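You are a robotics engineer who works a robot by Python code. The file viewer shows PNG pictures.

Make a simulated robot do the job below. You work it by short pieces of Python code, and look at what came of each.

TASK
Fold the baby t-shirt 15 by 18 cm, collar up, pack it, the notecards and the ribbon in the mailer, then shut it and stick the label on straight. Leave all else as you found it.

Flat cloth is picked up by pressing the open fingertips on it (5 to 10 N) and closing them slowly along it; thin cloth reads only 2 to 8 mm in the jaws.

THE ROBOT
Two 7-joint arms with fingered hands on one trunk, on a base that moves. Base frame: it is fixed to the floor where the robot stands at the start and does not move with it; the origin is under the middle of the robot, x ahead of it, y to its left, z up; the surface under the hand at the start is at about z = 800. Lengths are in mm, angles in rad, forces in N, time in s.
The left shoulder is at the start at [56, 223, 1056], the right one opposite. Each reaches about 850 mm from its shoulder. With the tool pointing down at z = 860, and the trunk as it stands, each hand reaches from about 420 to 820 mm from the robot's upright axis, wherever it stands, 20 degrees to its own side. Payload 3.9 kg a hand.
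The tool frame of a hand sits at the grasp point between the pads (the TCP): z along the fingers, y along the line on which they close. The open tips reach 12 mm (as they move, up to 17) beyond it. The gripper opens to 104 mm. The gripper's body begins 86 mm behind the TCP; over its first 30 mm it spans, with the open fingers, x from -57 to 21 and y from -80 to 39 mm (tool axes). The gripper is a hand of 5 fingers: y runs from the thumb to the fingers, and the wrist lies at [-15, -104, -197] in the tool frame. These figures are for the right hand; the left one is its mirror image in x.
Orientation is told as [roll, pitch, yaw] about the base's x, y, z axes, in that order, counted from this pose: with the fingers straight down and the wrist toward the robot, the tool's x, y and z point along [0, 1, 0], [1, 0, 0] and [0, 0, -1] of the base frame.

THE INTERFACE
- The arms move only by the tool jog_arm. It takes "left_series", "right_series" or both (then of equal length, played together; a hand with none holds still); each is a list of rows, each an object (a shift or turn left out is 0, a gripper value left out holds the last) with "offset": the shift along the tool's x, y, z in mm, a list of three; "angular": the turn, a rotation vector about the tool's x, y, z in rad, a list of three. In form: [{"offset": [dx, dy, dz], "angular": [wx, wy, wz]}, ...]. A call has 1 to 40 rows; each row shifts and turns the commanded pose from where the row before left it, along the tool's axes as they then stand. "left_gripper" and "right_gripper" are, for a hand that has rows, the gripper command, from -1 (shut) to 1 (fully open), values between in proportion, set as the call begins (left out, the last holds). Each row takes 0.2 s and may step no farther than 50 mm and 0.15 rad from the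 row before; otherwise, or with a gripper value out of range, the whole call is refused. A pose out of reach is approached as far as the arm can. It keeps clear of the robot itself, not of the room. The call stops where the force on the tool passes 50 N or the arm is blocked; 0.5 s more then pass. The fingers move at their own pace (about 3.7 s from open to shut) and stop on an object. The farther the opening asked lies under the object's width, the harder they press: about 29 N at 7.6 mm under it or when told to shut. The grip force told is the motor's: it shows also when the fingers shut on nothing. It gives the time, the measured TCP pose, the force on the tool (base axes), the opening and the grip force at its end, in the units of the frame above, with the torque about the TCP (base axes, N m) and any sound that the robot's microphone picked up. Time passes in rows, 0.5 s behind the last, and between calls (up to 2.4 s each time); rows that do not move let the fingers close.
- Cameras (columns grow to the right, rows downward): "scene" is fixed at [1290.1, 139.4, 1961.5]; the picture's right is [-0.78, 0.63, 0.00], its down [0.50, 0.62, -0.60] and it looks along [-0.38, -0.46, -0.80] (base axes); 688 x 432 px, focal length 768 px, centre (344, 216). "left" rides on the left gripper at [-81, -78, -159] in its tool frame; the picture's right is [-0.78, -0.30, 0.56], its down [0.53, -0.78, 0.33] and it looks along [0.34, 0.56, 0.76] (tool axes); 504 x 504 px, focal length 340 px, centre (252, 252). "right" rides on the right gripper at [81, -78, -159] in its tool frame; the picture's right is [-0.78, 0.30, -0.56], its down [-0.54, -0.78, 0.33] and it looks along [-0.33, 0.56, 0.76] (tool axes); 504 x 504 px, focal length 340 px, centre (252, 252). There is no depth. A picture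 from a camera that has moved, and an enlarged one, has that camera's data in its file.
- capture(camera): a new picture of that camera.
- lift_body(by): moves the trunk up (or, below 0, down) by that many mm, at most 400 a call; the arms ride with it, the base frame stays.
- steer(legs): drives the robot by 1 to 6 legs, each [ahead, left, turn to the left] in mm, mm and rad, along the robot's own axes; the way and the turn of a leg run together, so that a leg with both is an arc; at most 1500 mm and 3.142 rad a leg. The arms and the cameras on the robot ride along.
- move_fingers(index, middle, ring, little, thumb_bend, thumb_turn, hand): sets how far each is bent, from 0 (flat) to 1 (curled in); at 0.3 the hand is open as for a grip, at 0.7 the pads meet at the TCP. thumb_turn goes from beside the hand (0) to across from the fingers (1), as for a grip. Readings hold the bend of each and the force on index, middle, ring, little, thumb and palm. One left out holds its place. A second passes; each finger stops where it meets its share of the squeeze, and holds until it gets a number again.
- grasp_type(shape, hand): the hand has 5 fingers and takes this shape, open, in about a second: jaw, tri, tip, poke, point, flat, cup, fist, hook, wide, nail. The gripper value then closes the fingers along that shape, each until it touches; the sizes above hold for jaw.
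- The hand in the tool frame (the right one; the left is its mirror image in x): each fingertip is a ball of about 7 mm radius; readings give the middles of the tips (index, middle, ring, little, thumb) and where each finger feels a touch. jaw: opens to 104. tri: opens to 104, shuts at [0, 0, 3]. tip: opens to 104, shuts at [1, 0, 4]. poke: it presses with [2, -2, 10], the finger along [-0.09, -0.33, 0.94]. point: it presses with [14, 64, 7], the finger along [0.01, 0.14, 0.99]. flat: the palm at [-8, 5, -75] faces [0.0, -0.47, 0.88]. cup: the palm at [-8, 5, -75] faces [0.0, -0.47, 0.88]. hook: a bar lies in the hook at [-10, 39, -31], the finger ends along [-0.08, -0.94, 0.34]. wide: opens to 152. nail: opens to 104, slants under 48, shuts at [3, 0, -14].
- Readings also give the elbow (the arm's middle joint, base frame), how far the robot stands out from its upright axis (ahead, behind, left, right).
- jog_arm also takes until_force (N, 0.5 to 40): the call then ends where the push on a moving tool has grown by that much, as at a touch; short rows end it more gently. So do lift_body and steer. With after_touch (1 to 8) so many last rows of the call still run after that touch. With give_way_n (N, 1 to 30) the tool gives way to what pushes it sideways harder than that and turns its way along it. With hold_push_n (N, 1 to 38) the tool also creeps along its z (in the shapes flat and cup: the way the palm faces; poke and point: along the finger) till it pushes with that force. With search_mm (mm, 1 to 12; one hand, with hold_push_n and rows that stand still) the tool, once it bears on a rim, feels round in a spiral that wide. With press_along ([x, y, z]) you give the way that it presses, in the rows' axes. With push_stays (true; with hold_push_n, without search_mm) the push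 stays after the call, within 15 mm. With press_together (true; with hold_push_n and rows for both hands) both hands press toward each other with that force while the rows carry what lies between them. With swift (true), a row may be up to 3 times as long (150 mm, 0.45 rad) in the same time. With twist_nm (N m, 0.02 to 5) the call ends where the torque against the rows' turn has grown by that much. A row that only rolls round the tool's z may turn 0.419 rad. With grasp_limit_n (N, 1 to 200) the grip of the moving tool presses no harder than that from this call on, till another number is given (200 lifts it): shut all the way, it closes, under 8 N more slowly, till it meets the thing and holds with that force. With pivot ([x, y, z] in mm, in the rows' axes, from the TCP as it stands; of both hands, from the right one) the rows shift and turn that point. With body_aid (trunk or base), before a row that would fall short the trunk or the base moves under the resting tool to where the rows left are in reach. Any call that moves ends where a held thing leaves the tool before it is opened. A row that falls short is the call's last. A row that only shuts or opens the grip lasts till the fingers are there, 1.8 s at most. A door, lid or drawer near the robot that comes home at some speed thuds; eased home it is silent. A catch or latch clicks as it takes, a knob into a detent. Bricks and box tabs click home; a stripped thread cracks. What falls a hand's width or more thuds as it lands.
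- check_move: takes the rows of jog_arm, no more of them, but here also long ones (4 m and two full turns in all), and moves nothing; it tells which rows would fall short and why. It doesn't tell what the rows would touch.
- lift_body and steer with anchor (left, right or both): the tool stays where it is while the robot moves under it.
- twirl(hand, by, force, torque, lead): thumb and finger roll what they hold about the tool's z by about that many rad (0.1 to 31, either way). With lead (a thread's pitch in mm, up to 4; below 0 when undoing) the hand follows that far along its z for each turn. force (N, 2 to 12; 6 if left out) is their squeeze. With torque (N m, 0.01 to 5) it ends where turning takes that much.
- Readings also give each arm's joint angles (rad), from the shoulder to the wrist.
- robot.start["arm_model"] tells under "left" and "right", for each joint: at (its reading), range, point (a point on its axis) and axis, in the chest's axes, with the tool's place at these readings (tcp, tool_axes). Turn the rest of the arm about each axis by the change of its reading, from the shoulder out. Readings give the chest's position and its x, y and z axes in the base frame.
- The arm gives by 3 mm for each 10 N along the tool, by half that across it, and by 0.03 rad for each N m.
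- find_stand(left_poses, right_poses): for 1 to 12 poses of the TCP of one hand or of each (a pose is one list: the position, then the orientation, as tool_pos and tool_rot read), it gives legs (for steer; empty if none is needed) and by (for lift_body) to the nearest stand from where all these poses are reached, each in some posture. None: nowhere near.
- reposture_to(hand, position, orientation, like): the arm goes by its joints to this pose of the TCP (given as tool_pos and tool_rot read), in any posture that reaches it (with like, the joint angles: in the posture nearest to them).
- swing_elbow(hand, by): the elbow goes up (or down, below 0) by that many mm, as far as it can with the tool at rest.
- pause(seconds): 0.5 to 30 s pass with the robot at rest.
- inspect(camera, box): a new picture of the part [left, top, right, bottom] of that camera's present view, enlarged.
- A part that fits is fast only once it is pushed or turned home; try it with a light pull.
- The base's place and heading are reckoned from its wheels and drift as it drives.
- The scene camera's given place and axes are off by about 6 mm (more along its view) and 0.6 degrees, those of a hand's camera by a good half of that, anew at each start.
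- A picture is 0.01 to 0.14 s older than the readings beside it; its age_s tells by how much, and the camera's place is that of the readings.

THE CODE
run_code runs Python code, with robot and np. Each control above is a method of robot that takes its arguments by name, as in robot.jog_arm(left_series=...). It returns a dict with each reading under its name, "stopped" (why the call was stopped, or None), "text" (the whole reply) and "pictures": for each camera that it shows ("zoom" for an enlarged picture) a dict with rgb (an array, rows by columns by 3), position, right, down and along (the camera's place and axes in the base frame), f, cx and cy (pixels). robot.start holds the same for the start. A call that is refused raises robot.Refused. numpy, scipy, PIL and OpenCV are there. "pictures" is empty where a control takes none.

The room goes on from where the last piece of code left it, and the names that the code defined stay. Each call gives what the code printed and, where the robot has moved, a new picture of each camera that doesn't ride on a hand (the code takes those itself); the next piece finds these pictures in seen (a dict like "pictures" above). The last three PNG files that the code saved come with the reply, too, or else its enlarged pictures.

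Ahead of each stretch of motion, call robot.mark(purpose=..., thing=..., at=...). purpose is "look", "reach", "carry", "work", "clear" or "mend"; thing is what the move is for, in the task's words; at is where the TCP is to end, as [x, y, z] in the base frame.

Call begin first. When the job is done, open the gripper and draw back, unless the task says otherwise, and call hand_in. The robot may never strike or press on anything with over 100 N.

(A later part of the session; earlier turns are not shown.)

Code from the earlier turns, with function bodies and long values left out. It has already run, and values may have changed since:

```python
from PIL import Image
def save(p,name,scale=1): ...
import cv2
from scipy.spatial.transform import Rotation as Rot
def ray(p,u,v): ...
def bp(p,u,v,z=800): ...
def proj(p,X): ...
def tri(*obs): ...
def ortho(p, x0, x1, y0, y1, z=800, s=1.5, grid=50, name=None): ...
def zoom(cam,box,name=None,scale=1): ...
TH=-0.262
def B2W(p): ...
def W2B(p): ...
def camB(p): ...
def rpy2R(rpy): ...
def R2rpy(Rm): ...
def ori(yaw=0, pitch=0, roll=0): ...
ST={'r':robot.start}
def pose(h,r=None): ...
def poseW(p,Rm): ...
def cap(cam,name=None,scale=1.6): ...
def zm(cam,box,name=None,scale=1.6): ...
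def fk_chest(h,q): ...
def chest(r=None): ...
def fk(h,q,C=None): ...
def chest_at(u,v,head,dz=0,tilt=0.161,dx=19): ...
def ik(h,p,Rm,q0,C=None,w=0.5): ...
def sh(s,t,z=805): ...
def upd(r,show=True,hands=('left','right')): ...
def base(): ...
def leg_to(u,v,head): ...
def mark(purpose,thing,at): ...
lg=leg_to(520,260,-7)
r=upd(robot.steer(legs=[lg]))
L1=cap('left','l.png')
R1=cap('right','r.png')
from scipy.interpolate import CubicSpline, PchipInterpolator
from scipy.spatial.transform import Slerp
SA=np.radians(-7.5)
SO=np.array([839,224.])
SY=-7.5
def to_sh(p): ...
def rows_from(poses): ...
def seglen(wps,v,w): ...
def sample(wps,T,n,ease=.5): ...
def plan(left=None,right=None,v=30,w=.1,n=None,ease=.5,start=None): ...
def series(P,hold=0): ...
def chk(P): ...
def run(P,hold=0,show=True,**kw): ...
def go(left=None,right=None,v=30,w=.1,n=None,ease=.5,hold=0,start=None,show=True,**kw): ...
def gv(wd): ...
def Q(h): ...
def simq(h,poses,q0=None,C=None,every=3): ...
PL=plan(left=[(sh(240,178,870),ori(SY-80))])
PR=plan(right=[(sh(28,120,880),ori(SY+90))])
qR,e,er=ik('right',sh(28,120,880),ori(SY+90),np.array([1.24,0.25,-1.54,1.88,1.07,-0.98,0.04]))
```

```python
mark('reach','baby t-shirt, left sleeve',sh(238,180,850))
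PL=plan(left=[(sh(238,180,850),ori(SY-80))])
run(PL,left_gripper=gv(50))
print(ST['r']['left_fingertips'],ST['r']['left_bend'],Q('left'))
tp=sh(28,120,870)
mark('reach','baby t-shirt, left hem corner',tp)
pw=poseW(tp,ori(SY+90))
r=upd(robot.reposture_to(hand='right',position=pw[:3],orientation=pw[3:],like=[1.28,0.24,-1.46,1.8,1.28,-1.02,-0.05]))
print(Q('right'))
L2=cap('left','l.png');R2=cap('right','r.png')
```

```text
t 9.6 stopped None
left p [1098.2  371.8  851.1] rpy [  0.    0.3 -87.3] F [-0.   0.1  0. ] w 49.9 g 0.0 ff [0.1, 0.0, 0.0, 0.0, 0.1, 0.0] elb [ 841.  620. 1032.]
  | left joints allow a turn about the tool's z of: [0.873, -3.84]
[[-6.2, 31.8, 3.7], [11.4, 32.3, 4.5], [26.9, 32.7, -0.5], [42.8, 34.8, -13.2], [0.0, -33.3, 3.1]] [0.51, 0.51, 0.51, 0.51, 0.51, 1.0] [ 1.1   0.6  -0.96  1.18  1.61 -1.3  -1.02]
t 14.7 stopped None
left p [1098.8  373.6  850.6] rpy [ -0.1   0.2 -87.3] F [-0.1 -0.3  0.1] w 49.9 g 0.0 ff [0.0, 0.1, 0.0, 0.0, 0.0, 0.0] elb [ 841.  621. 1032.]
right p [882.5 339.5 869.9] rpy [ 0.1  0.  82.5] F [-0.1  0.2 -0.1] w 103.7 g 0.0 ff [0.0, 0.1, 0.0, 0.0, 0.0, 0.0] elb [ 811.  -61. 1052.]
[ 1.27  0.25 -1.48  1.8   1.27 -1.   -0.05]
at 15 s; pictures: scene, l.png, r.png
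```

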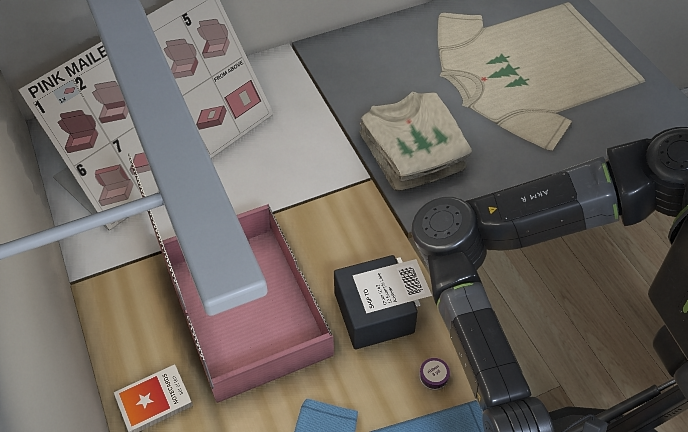

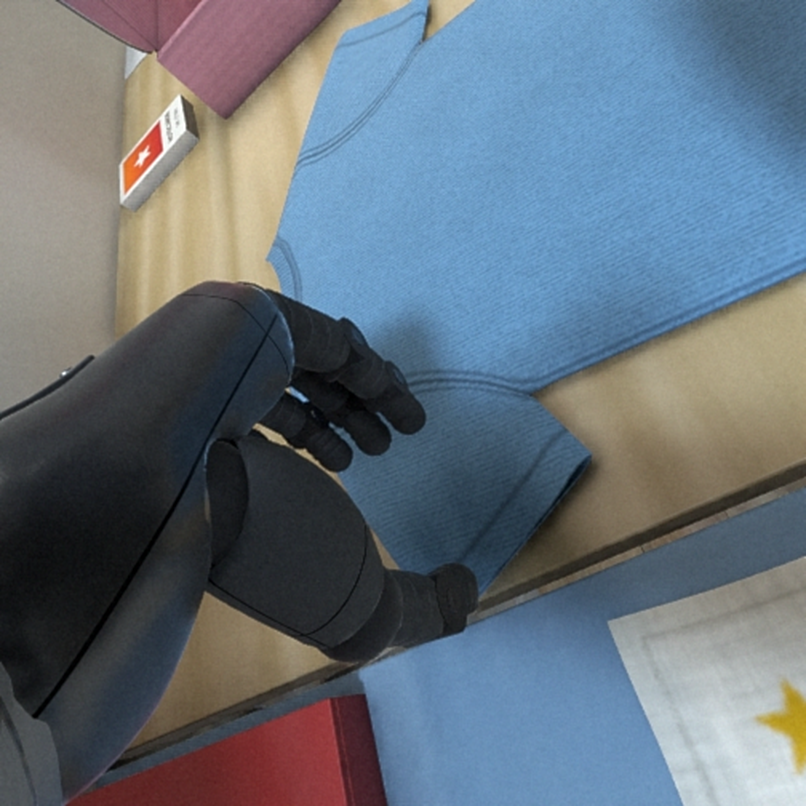

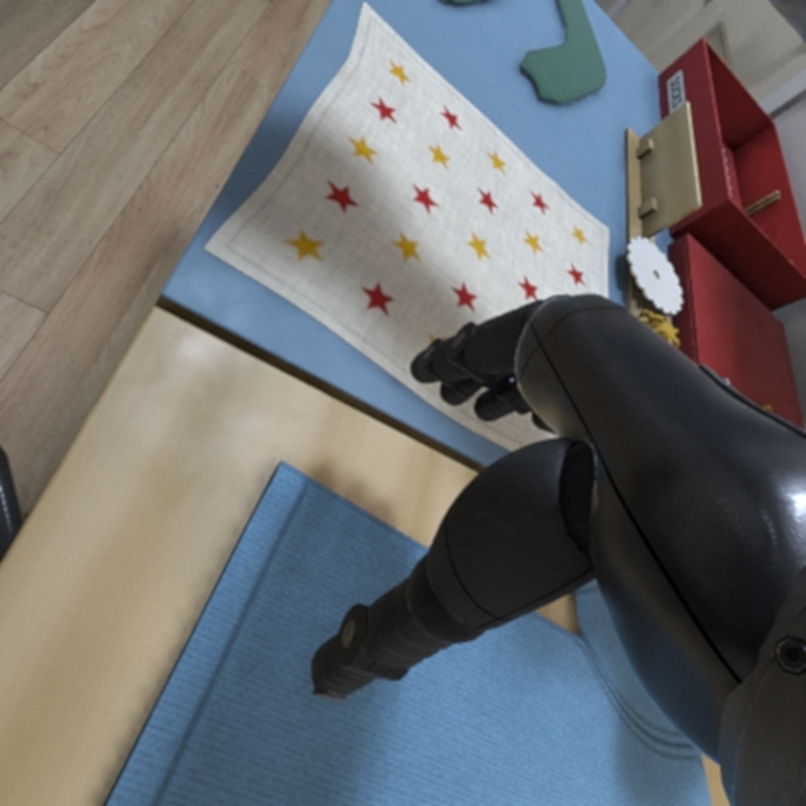

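```python
RS=Rot.from_euler('z',SA).as_matrix()
def camS(p):
    q=dict(p); q['position']=RS.T@(p['position']-np.array([SO[0],SO[1],0]))
    for k in('right','down','along'): q[k]=RS.T@p[k]
    return q
def tips(h):
    p,Rm=pose(h); return p+np.array(ST['r'][h+'_fingertips'])@Rm.T
def orthoS(p,name,s0=-40,s1=390,t0=-240,t1=260,z=805,s=2,pts=()):
    im=ortho(camS(p),s0,s1,t0,t1,z=z,s=s,grid=25)
    for P_ in pts:
        a,b=to_sh(P_); cv2.circle(im,(int((t1-b)*s),int((s1-a)*s)),int(7*s),(255,0,0),1)
    if name: Image.fromarray(im).save(name)
    return im
orthoS(L2,'a.png',pts=list(tips('left'))+list(tips('right')))
orthoS(R2,'b.png',pts=list(tips('left'))+list(tips('right')));
```

```text
at 15 s; pictures: a.png, b.png
```

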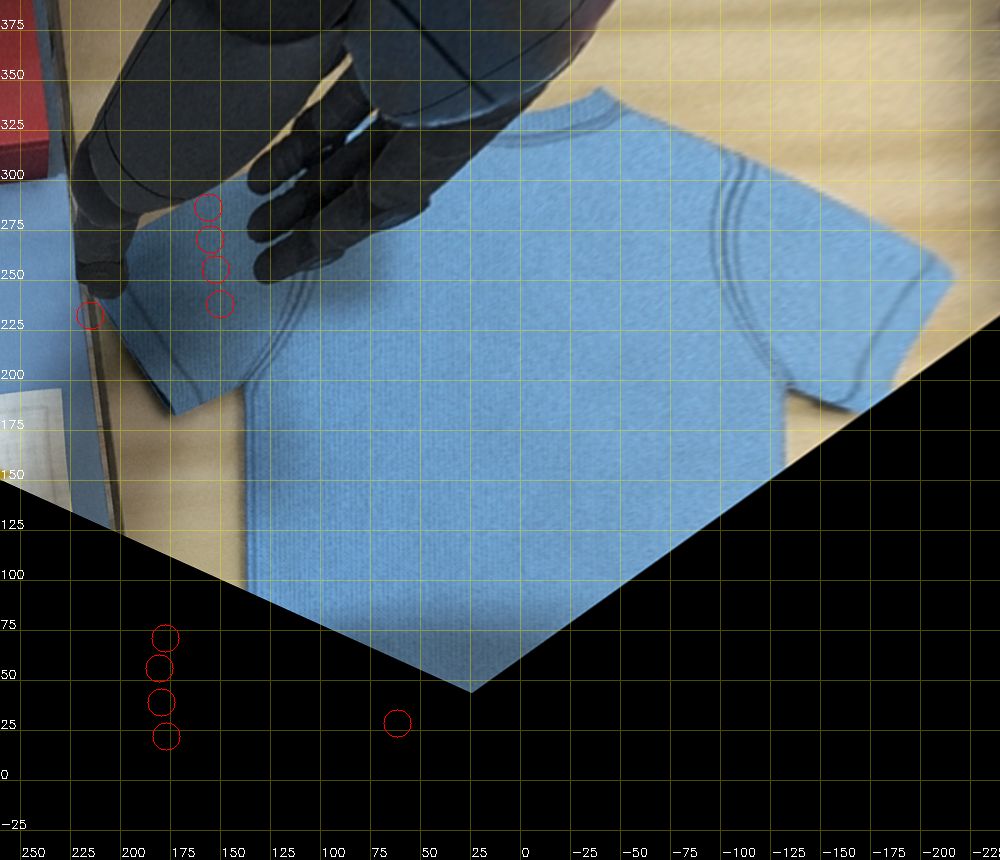

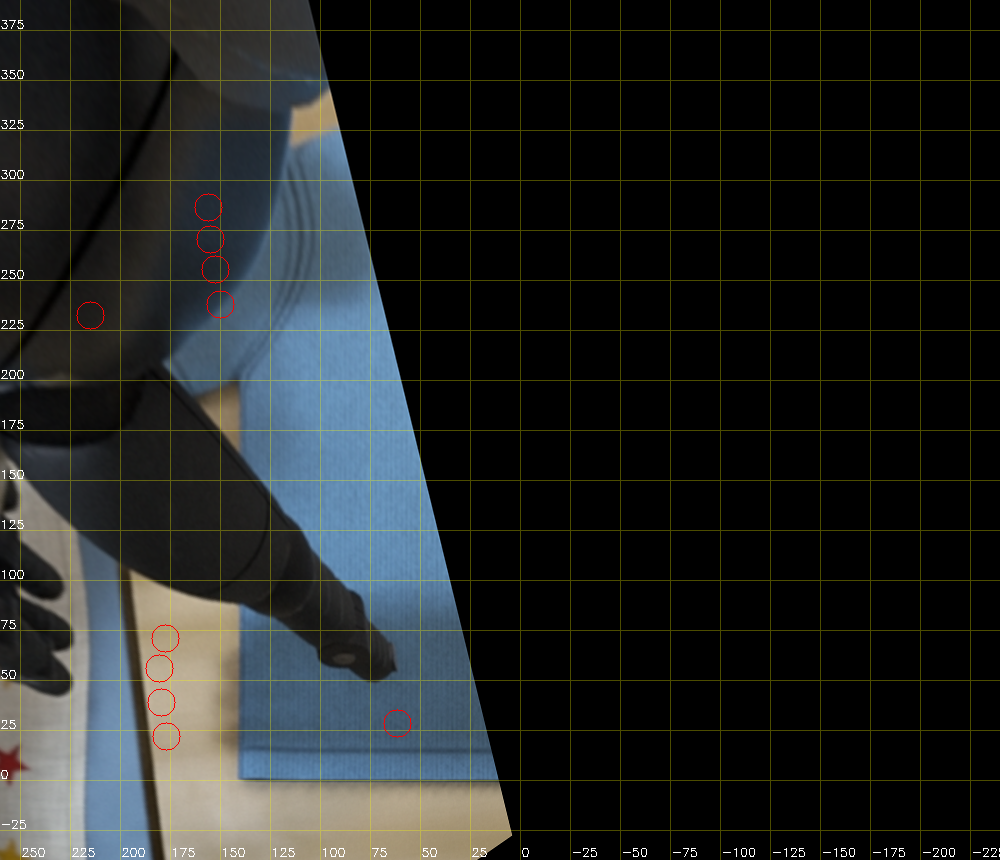

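```python
mark('reach','baby t-shirt, left sleeve and hem corner',sh(245,167,816))
go(left=[(sh(245,167,824),ori(SY-80))],right=[(sh(25,119,824),ori(SY+90,2.5))],n=10,left_gripper=gv(44),right_gripper=gv(40))
still=lambda n:[{'offset':[0,0,0]}]*n
r=upd(robot.jog_arm(left_series=still(5),right_series=still(5),hold_push_n=7))
for h in('left','right'): print(h,[ (to_sh(t).round(0),round(t[2],1)) for t in tips(h)])
L3=cap('left');R3=cap('right')
zm('left',[180,200,380,400],'l.png');zm('right',[130,200,330,400],'r.png');
```

```text
t 17.6 stopped None
left p [1103.   356.7  824.4] rpy [  0.3  -0.1 -87.8] F [-0.1  0.2 -0.1] w 44.3 g 0.0 ff [0.1, 0.0, 0.1, 0.0, 0.1, 0.0] elb [ 844.  603. 1021.]
right p [878.8 338.9 823.9] rpy [-0.2  2.7 82.6] F [0.  0.3 0. ] w 41.3 g 0.0 ff [0.1, 0.1, 0.0, 0.0, 0.1, 0.0] elb [ 806.  -53. 1033.]
  | left joints allow a turn about the tool's z of: [0.698, -3.665]
  | right joints allow a turn about the tool's z of: [1.745, -2.094]
t 19.2 stopped None
left p [1103.1  356.   811.9] rpy [  0.3  -0.2 -87.8] F [-0.3  0.1  4.1] w 44.5 g 0.0 ff [0.0, 0.0, 0.0, 0.1, 0.0, 0.1] elb [ 842.  600. 1016.]
right p [878.7 339.  812.9] rpy [-0.1  2.1 82.6] F [-0.1  0.1  7.8] w 41.0 g 0.0 ff [8.0, 0.0, 0.1, 0.0, 0.1, 0.0] elb [ 803.  -53. 1026.]
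  | left joints allow a turn about the tool's z of: [0.698, -2.793]
  | right joints allow a turn about the tool's z of: [1.745, -2.094]
left [(array([243., 135.]), np.float64(808.1)), (array([261., 140.]), np.float64(808.5)), (array([277., 141.]), np.float64(811.5)), (array([292., 141.]), np.float64(825.2)), (array([240., 195.]), np.float64(809.0))]
right [(array([ 18., 145.]), np.float64(808.5)), (array([ 36., 146.]), np.float64(808.2)), (array([ 51., 148.]), np.float64(811.6)), (array([ 66., 148.]), np.float64(823.9)), (array([24., 91.]), np.float64(810.3))]
at 19 s; pictures: scene, l.png, r.png
```

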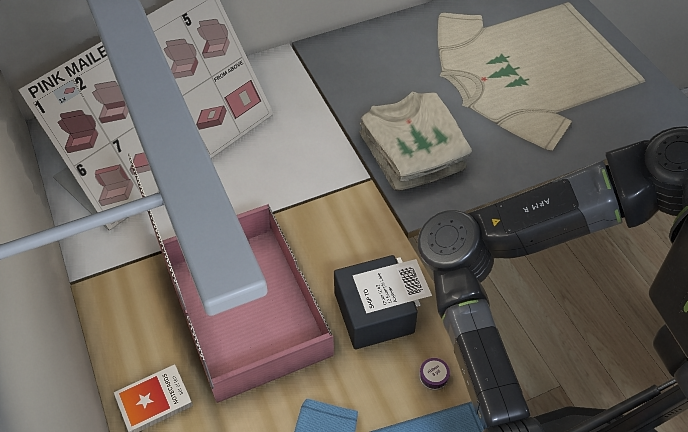

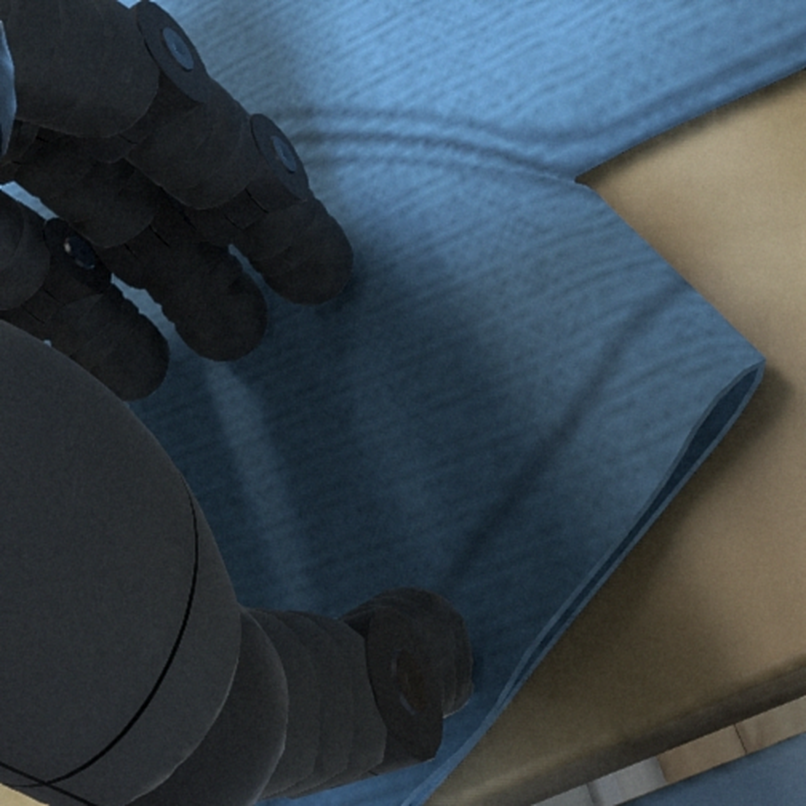

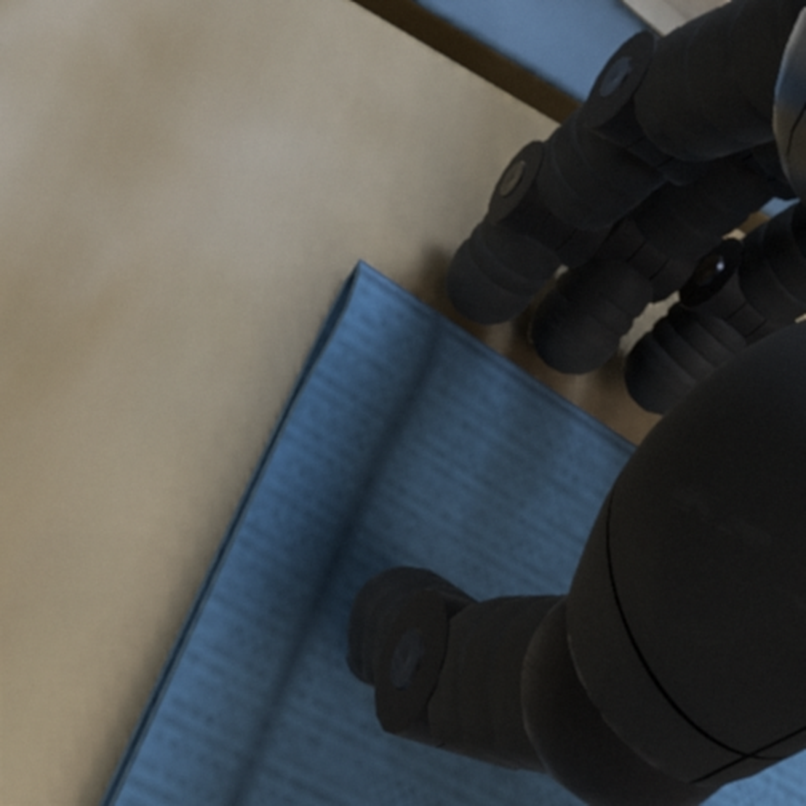

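```python
mark('work','baby t-shirt, pinch left sleeve and hem',sh(245,150,813))
lr=[{'offset':[0,2.6,0]}]*7+still(3)
rr=[{'offset':[0,-2.5,0],'angular':[0,0,0]} for _ in range(7)]+still(3)
# level the right hand a little so that the thumb bears as well
p,Rm=pose('right'); wv=Rot.from_matrix(Rm.T@ori(SY+90,0.8)).as_rotvec()
rr[0]['angular']=[float(x) for x in wv]
r=upd(robot.jog_arm(left_series=lr,right_series=rr,hold_push_n=7,left_gripper=-1,right_gripper=-1))
for h in('left','right'): print(h,[ (to_sh(t).round(0),round(t[2],1)) for t in tips(h)])
L3=cap('left');R3=cap('right')
zm('left',[150,150,420,420],'l.png');zm('right',[90,170,350,430],'r.png');
```

```text
t 22.0 stopped None
left p [1104.   337.2  812.4] rpy [  0.4  -0.2 -87.8] F [-0.6  1.   6.5] w 0.0 g 28.8 ff [0.0, 0.0, 0.0, 0.1, 0.1, 0.1] elb [ 847.  587. 1015.]
right p [876.4 321.8 813.5] rpy [ 0.1  1.  82.6] F [1.2 1.6 7. ] w 0.0 g 29.3 ff [0.1, 0.0, 0.0, 0.1, 0.1, 0.0] elb [ 795.  -73. 1024.]
  | left joints allow a turn about the tool's z of: [0.698, -3.491]
  | right joints allow a turn about the tool's z of: [1.745, -2.967]
left [(array([243., 141.]), np.float64(807.8)), (array([261., 146.]), np.float64(808.7)), (array([275., 152.]), np.float64(812.1)), (array([291., 153.]), np.float64(824.6)), (array([248., 154.]), np.float64(808.9))]
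right [(array([ 17., 106.]), np.float64(808.7)), (array([ 33., 106.]), np.float64(808.1)), (array([ 53., 102.]), np.float64(813.1)), (array([ 68., 104.]), np.float64(825.4)), (array([23., 92.]), np.float64(810.4))]
at 23 s; pictures: scene, l.png, r.png
```

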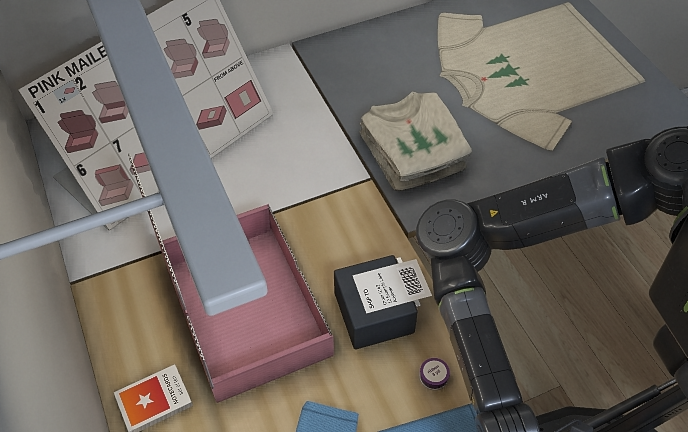

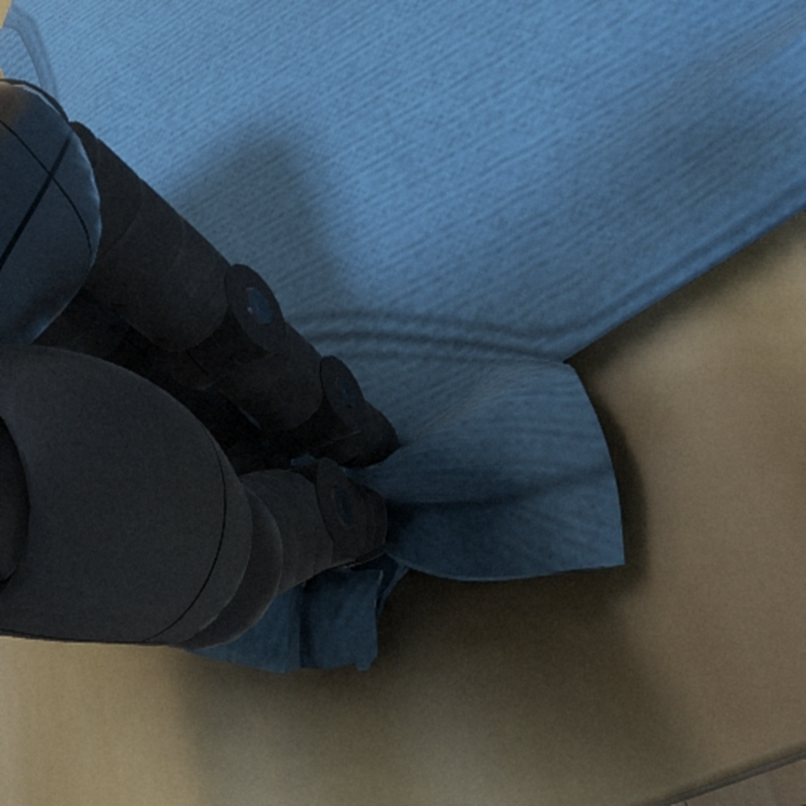

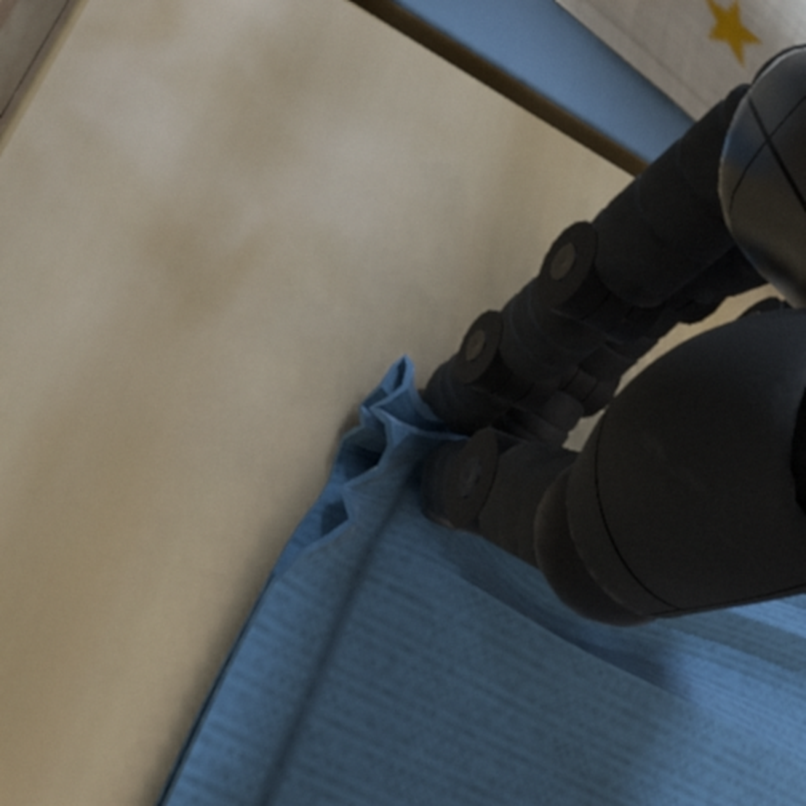

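```python
mark('work','baby t-shirt, fold left side',sh(245,100,862))
go(left=[(sh(246,138,835),ori(SY-84)),(sh(247,100,862),ori(SY-90))],right=[(sh(25,95,825),ori(SY+90,-8)),(sh(25,78,838),ori(SY+90,-25))],v=10,w=.06)
L3=cap('left','l.png');R3=cap('right','r.png')
zm('right',[90,170,350,430],'a.png');
```

```text
t 25.7 stopped None
left p [1096.6  291.2  857.7] rpy [ -0.3  -0.2 -97.5] F [-0.2  0.1 -0.2] w 0.0 g 28.9 ff [0.1, 0.0, 0.0, 0.0, 0.0, 0.0] elb [ 868.  554. 1036.]
right p [873.7 296.7 834. ] rpy [ -0.2 -24.9  82.4] F [-1.   1.5 -1.8] w 0.0 g 29.3 ff [0.0, 0.0, 0.0, 0.0, 0.0, 0.0] elb [ 726. -151.  991.]
  | left joints allow a turn about the tool's z of: [0.698, -3.665]
  | right joints allow a turn about the tool's z of: [0.0, -3.142]
at 26 s; pictures: scene, l.png, r.png, a.png
```

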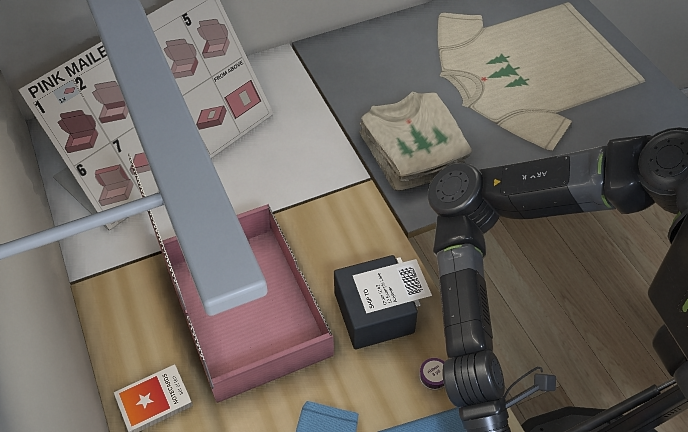

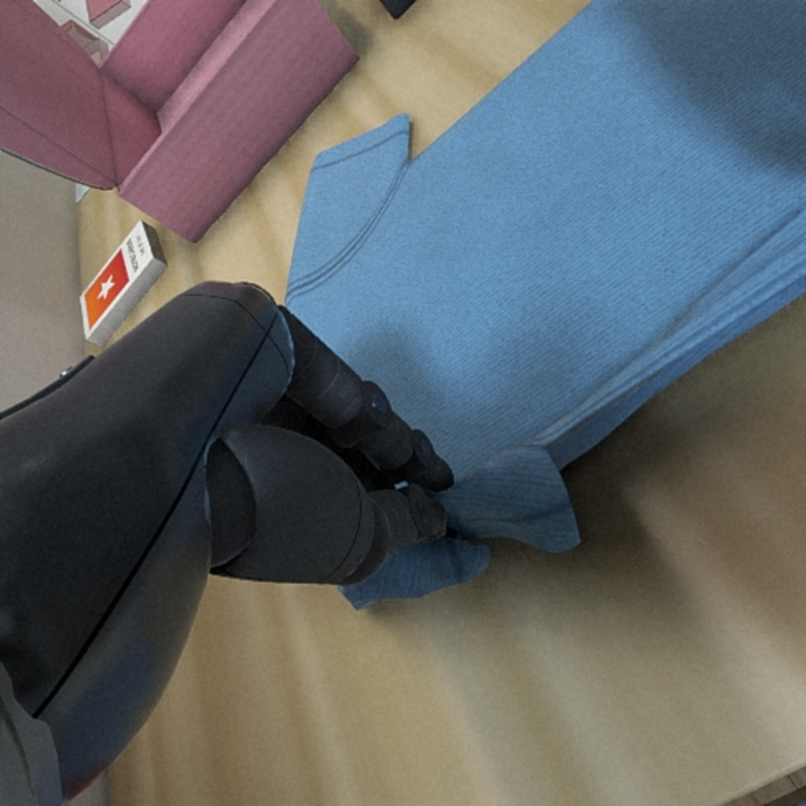

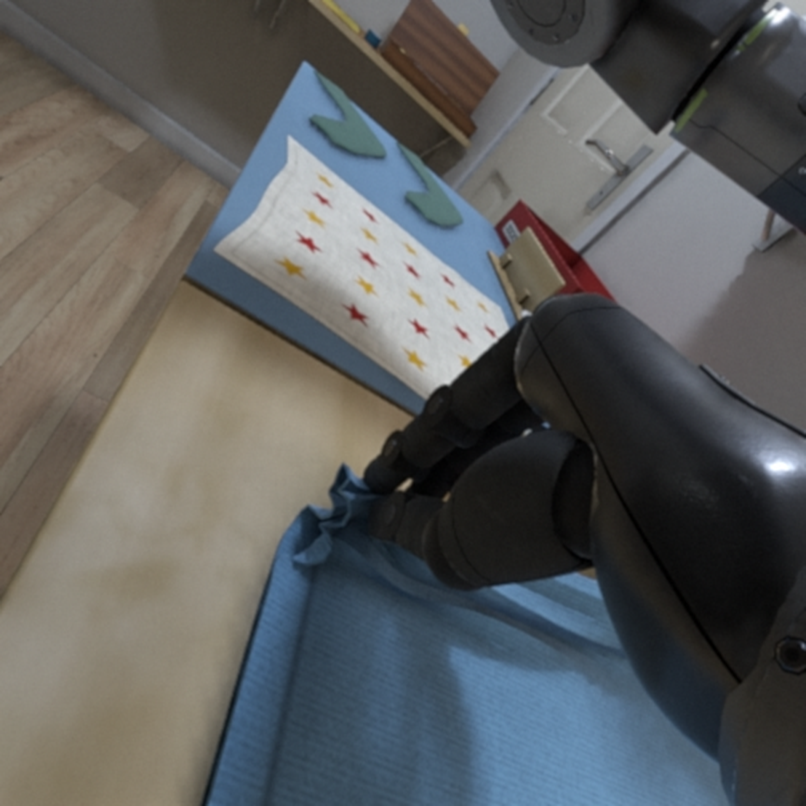

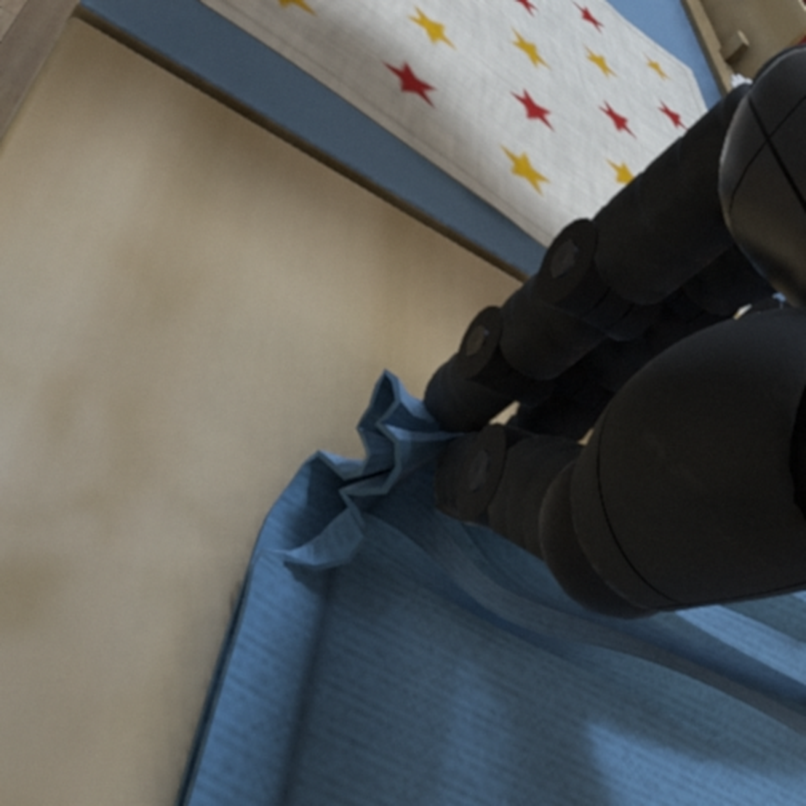

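```python
mark('work','baby t-shirt, fold left side',sh(247,12,826))
P=plan(left=[(sh(247,60,862),ori(SY-96,8)),(sh(247,12,828),ori(SY-104,20))],right=[(sh(25,62,835),ori(SY+90,-33)),(sh(25,46,824),ori(SY+90,-40))],v=11,w=.06)
chk(P); simq('left',P['left'],every=20); simq('right',P['right'],every=20)
run(P)
L3=cap('left','l.png');R3=cap('right','r.png')
orthoS(L3,'a.png',pts=list(tips('left'))+list(tips('right')));
```

```text
check: every row is in reach
left fingertips at the last pose, as now bent (base frame): [[1095.0, -82.0, 823.0], [1112.0, -93.0, 824.0], [1124.0, -100.0, 828.0], [1133.0, -114.0, 840.0], [1106.0, -79.0, 828.0]]
right fingertips at the last pose, as now bent (base frame): [[905.0, 40.0, 823.0], [923.0, 34.0, 823.0], [935.0, 21.0, 824.0], [947.0, 10.0, 835.0], [909.0, 28.0, 817.0]]
left 0 [1097.  291.  858.] [ 1.17  0.39 -0.98  1.03  1.58 -1.37 -1.12] 0.0 0.0 elb [ 870.  554. 1035.] wr [1126.  393. 1054.]
left 10 [1085.  204.  828.] [ 1.3   0.01 -1.22  0.72  1.38 -1.43 -1.18] 0.0 0.0 elb [ 884.  427. 1065.] wr [1111.  227. 1049.]
right 0 [874. 297. 834.] [ 0.96  0.58 -1.41  1.89  1.5  -0.53 -0.59] 0.0 0.0 elb [ 726. -150.  991.] wr [864. 119. 969.]
right 10 [870. 266. 824.] [ 0.62  0.64 -1.1   1.8   2.03 -0.6  -1.32] 0.0 0.0 elb [ 651. -160.  937.] wr [858.  59. 908.]
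t 28.7 stopped None
left p [1085.6  203.7  828.5] rpy [   0.1   20.1 -111.3] F [-0.1  0.1  0. ] w 0.0 g 29.1 ff [0.0, 0.1, 0.0, 0.0, 0.0, 0.0] elb [ 883.  429. 1063.]
right p [869.5 266.4 825.1] rpy [  0.2 -40.1  82.4] F [-1.8  2.7 -2.8] w 0.0 g 29.2 ff [0.0, 0.1, 0.0, 0.0, 0.1, 0.1] elb [ 655. -164.  941.]
  | left joints allow a turn about the tool's z of: [0.175, -2.967]
  | right joints allow a turn about the tool's z of: [1.222, -4.538]
at 30 s; pictures: scene, l.png, r.png, a.png
```

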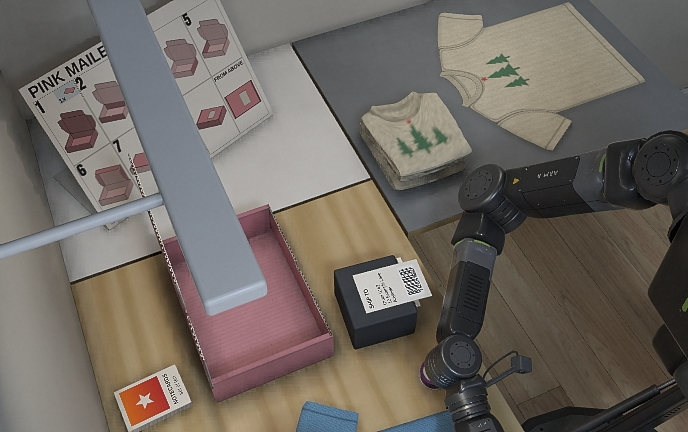

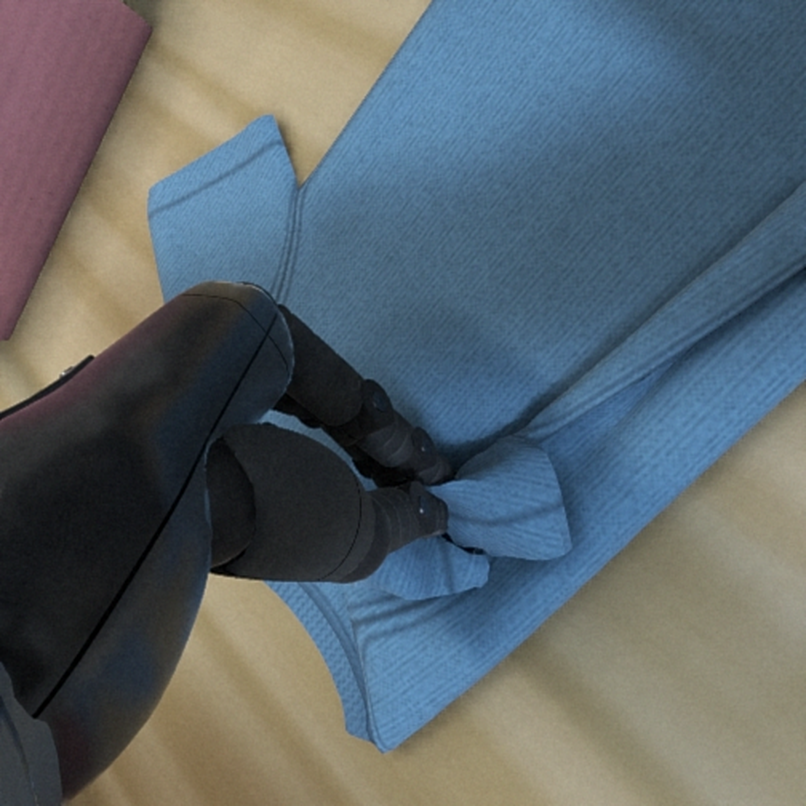

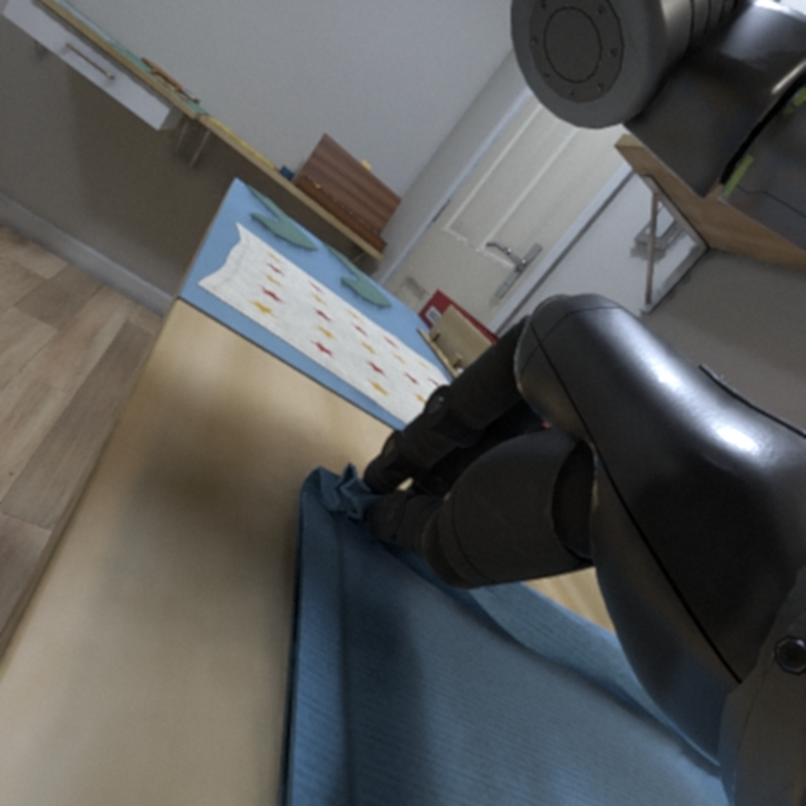

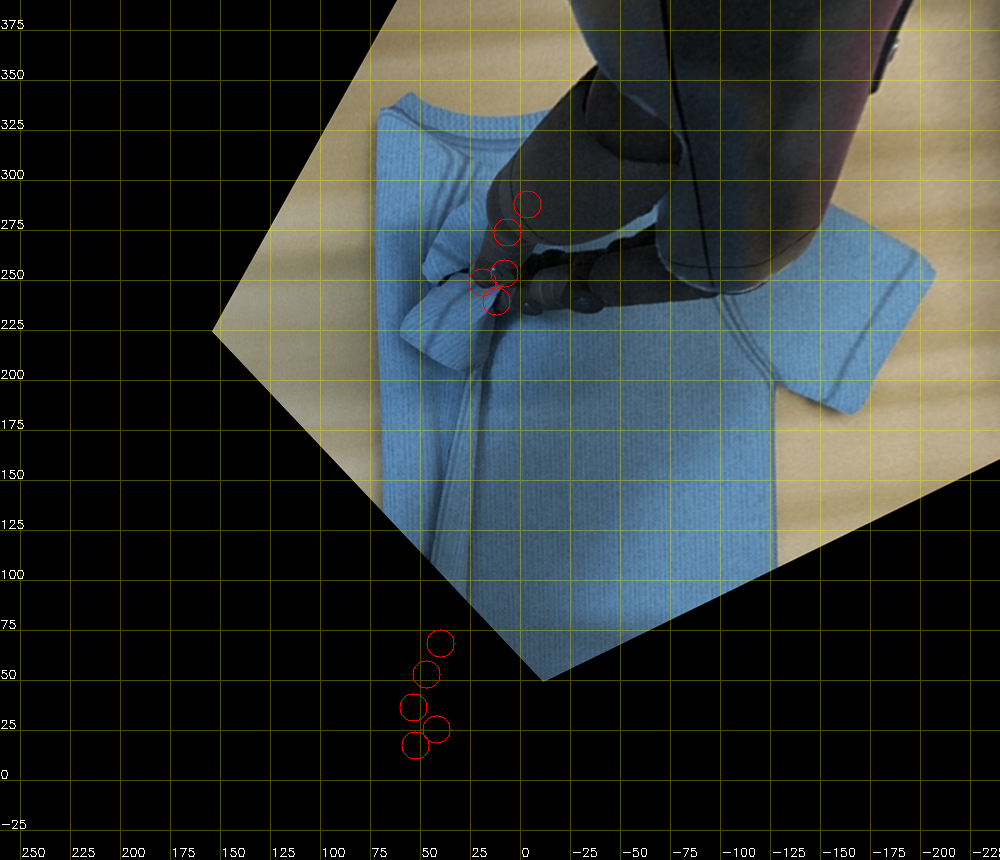

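```python
z_=zm('right',[160,260,300,400],'r.png')
orthoS(R3,'a.png',s0=-40,s1=200,t0=-60,t1=160,s=4,pts=list(tips('right')));
print(to_sh(bp(R3,302/1.6,500/1.6,805)))
```

```text
[-0.83 51.88]
at 33 s; pictures: r.png, a.png
```

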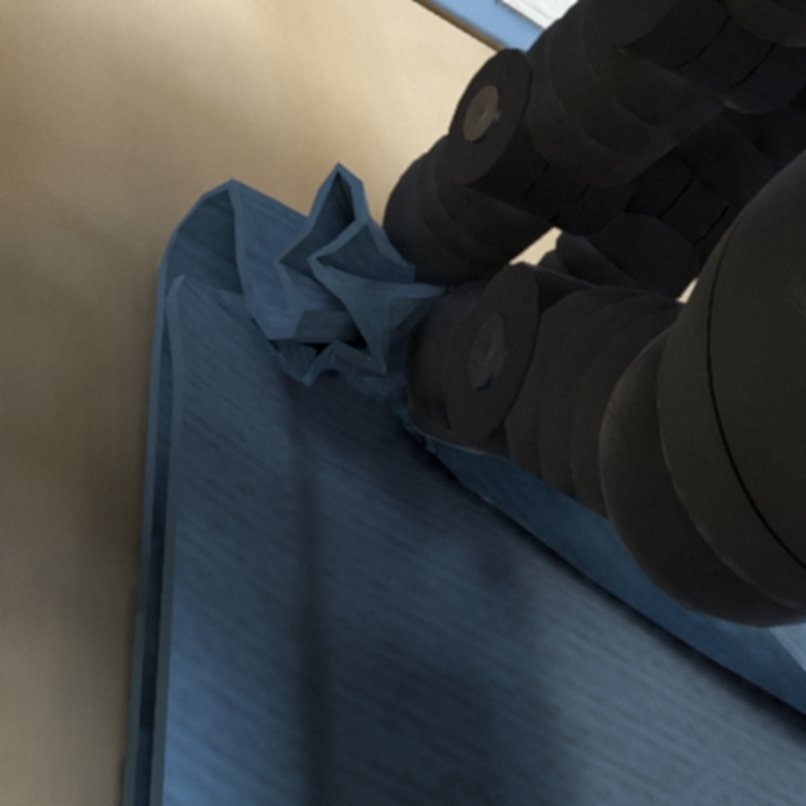

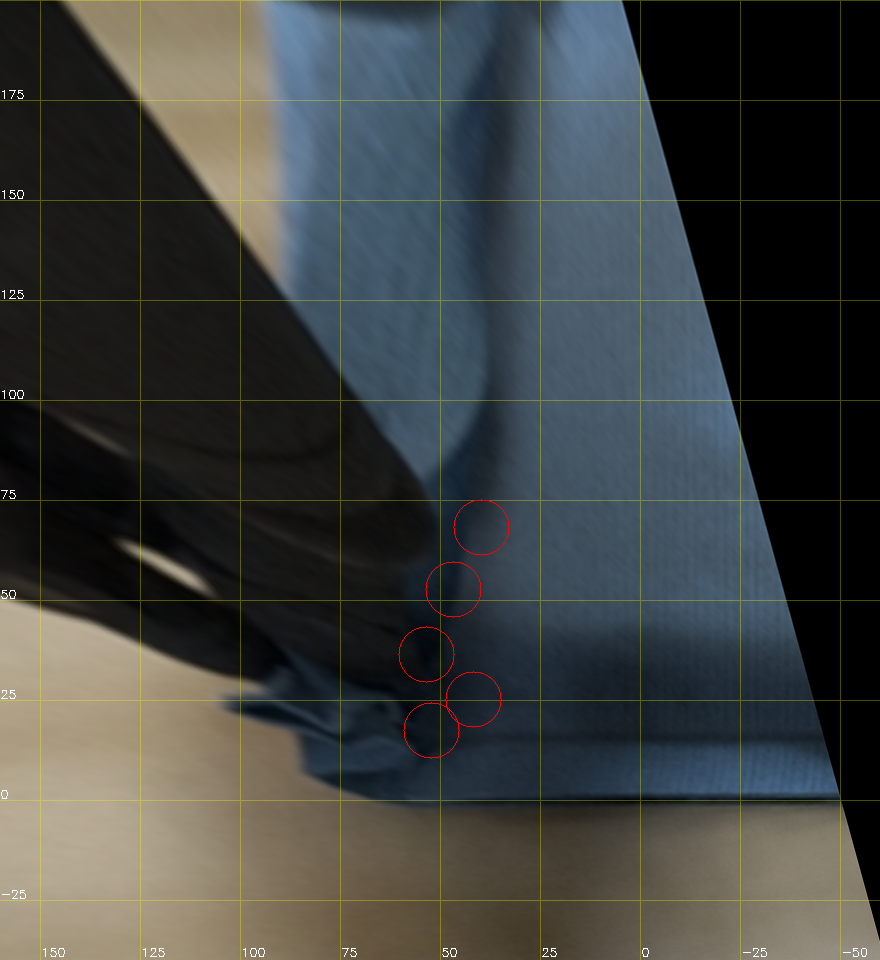

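```python
mark('work','baby t-shirt, smooth the left flap',sh(25,5,819))
P=plan(left=[(sh(247,14,827),ori(SY-104,16)),(sh(246,14,838),ori(SY-102,10)),(sh(240,14,880),ori(SY-92,0))],
       right=[(sh(25,36,826),ori(SY+90,-26)),(sh(25,20,820),ori(SY+90,-10)),(sh(25,4,819),ori(SY+90,0))],v=10,w=.06,n=13)
run(P,left_gripper=gv(26),right_gripper=gv(24))
L4=cap('left','l.png');R4=cap('right')
zm('right',[100,180,340,420],'r.png')
orthoS(L4,'a.png',pts=list(tips('left'))+list(tips('right')));
```

```text
t 36.6 stopped None
left p [1079.2  207.6  880.3] rpy [ -0.3   0.  -99.7] F [-0.2 -0.3 -0.3] w 26.6 g 0.2 ff [0.0, 0.0, 0.0, 0.0, 0.0, 0.1] elb [ 880.  502. 1046.]
right p [865.1 225.6 818.6] rpy [-0.1  0.2 82.2] F [ 0.2  0.4 -0.3] w 25.1 g 0.0 ff [0.0, 0.1, 0.0, 0.1, 0.0, 0.1] elb [ 752. -160. 1044.]
  | left joints allow a turn about the tool's z of: [0.524, -3.316]
  | right joints allow a turn about the tool's z of: [1.745, -3.142]
at 37 s; pictures: scene, l.png, r.png, a.png
```

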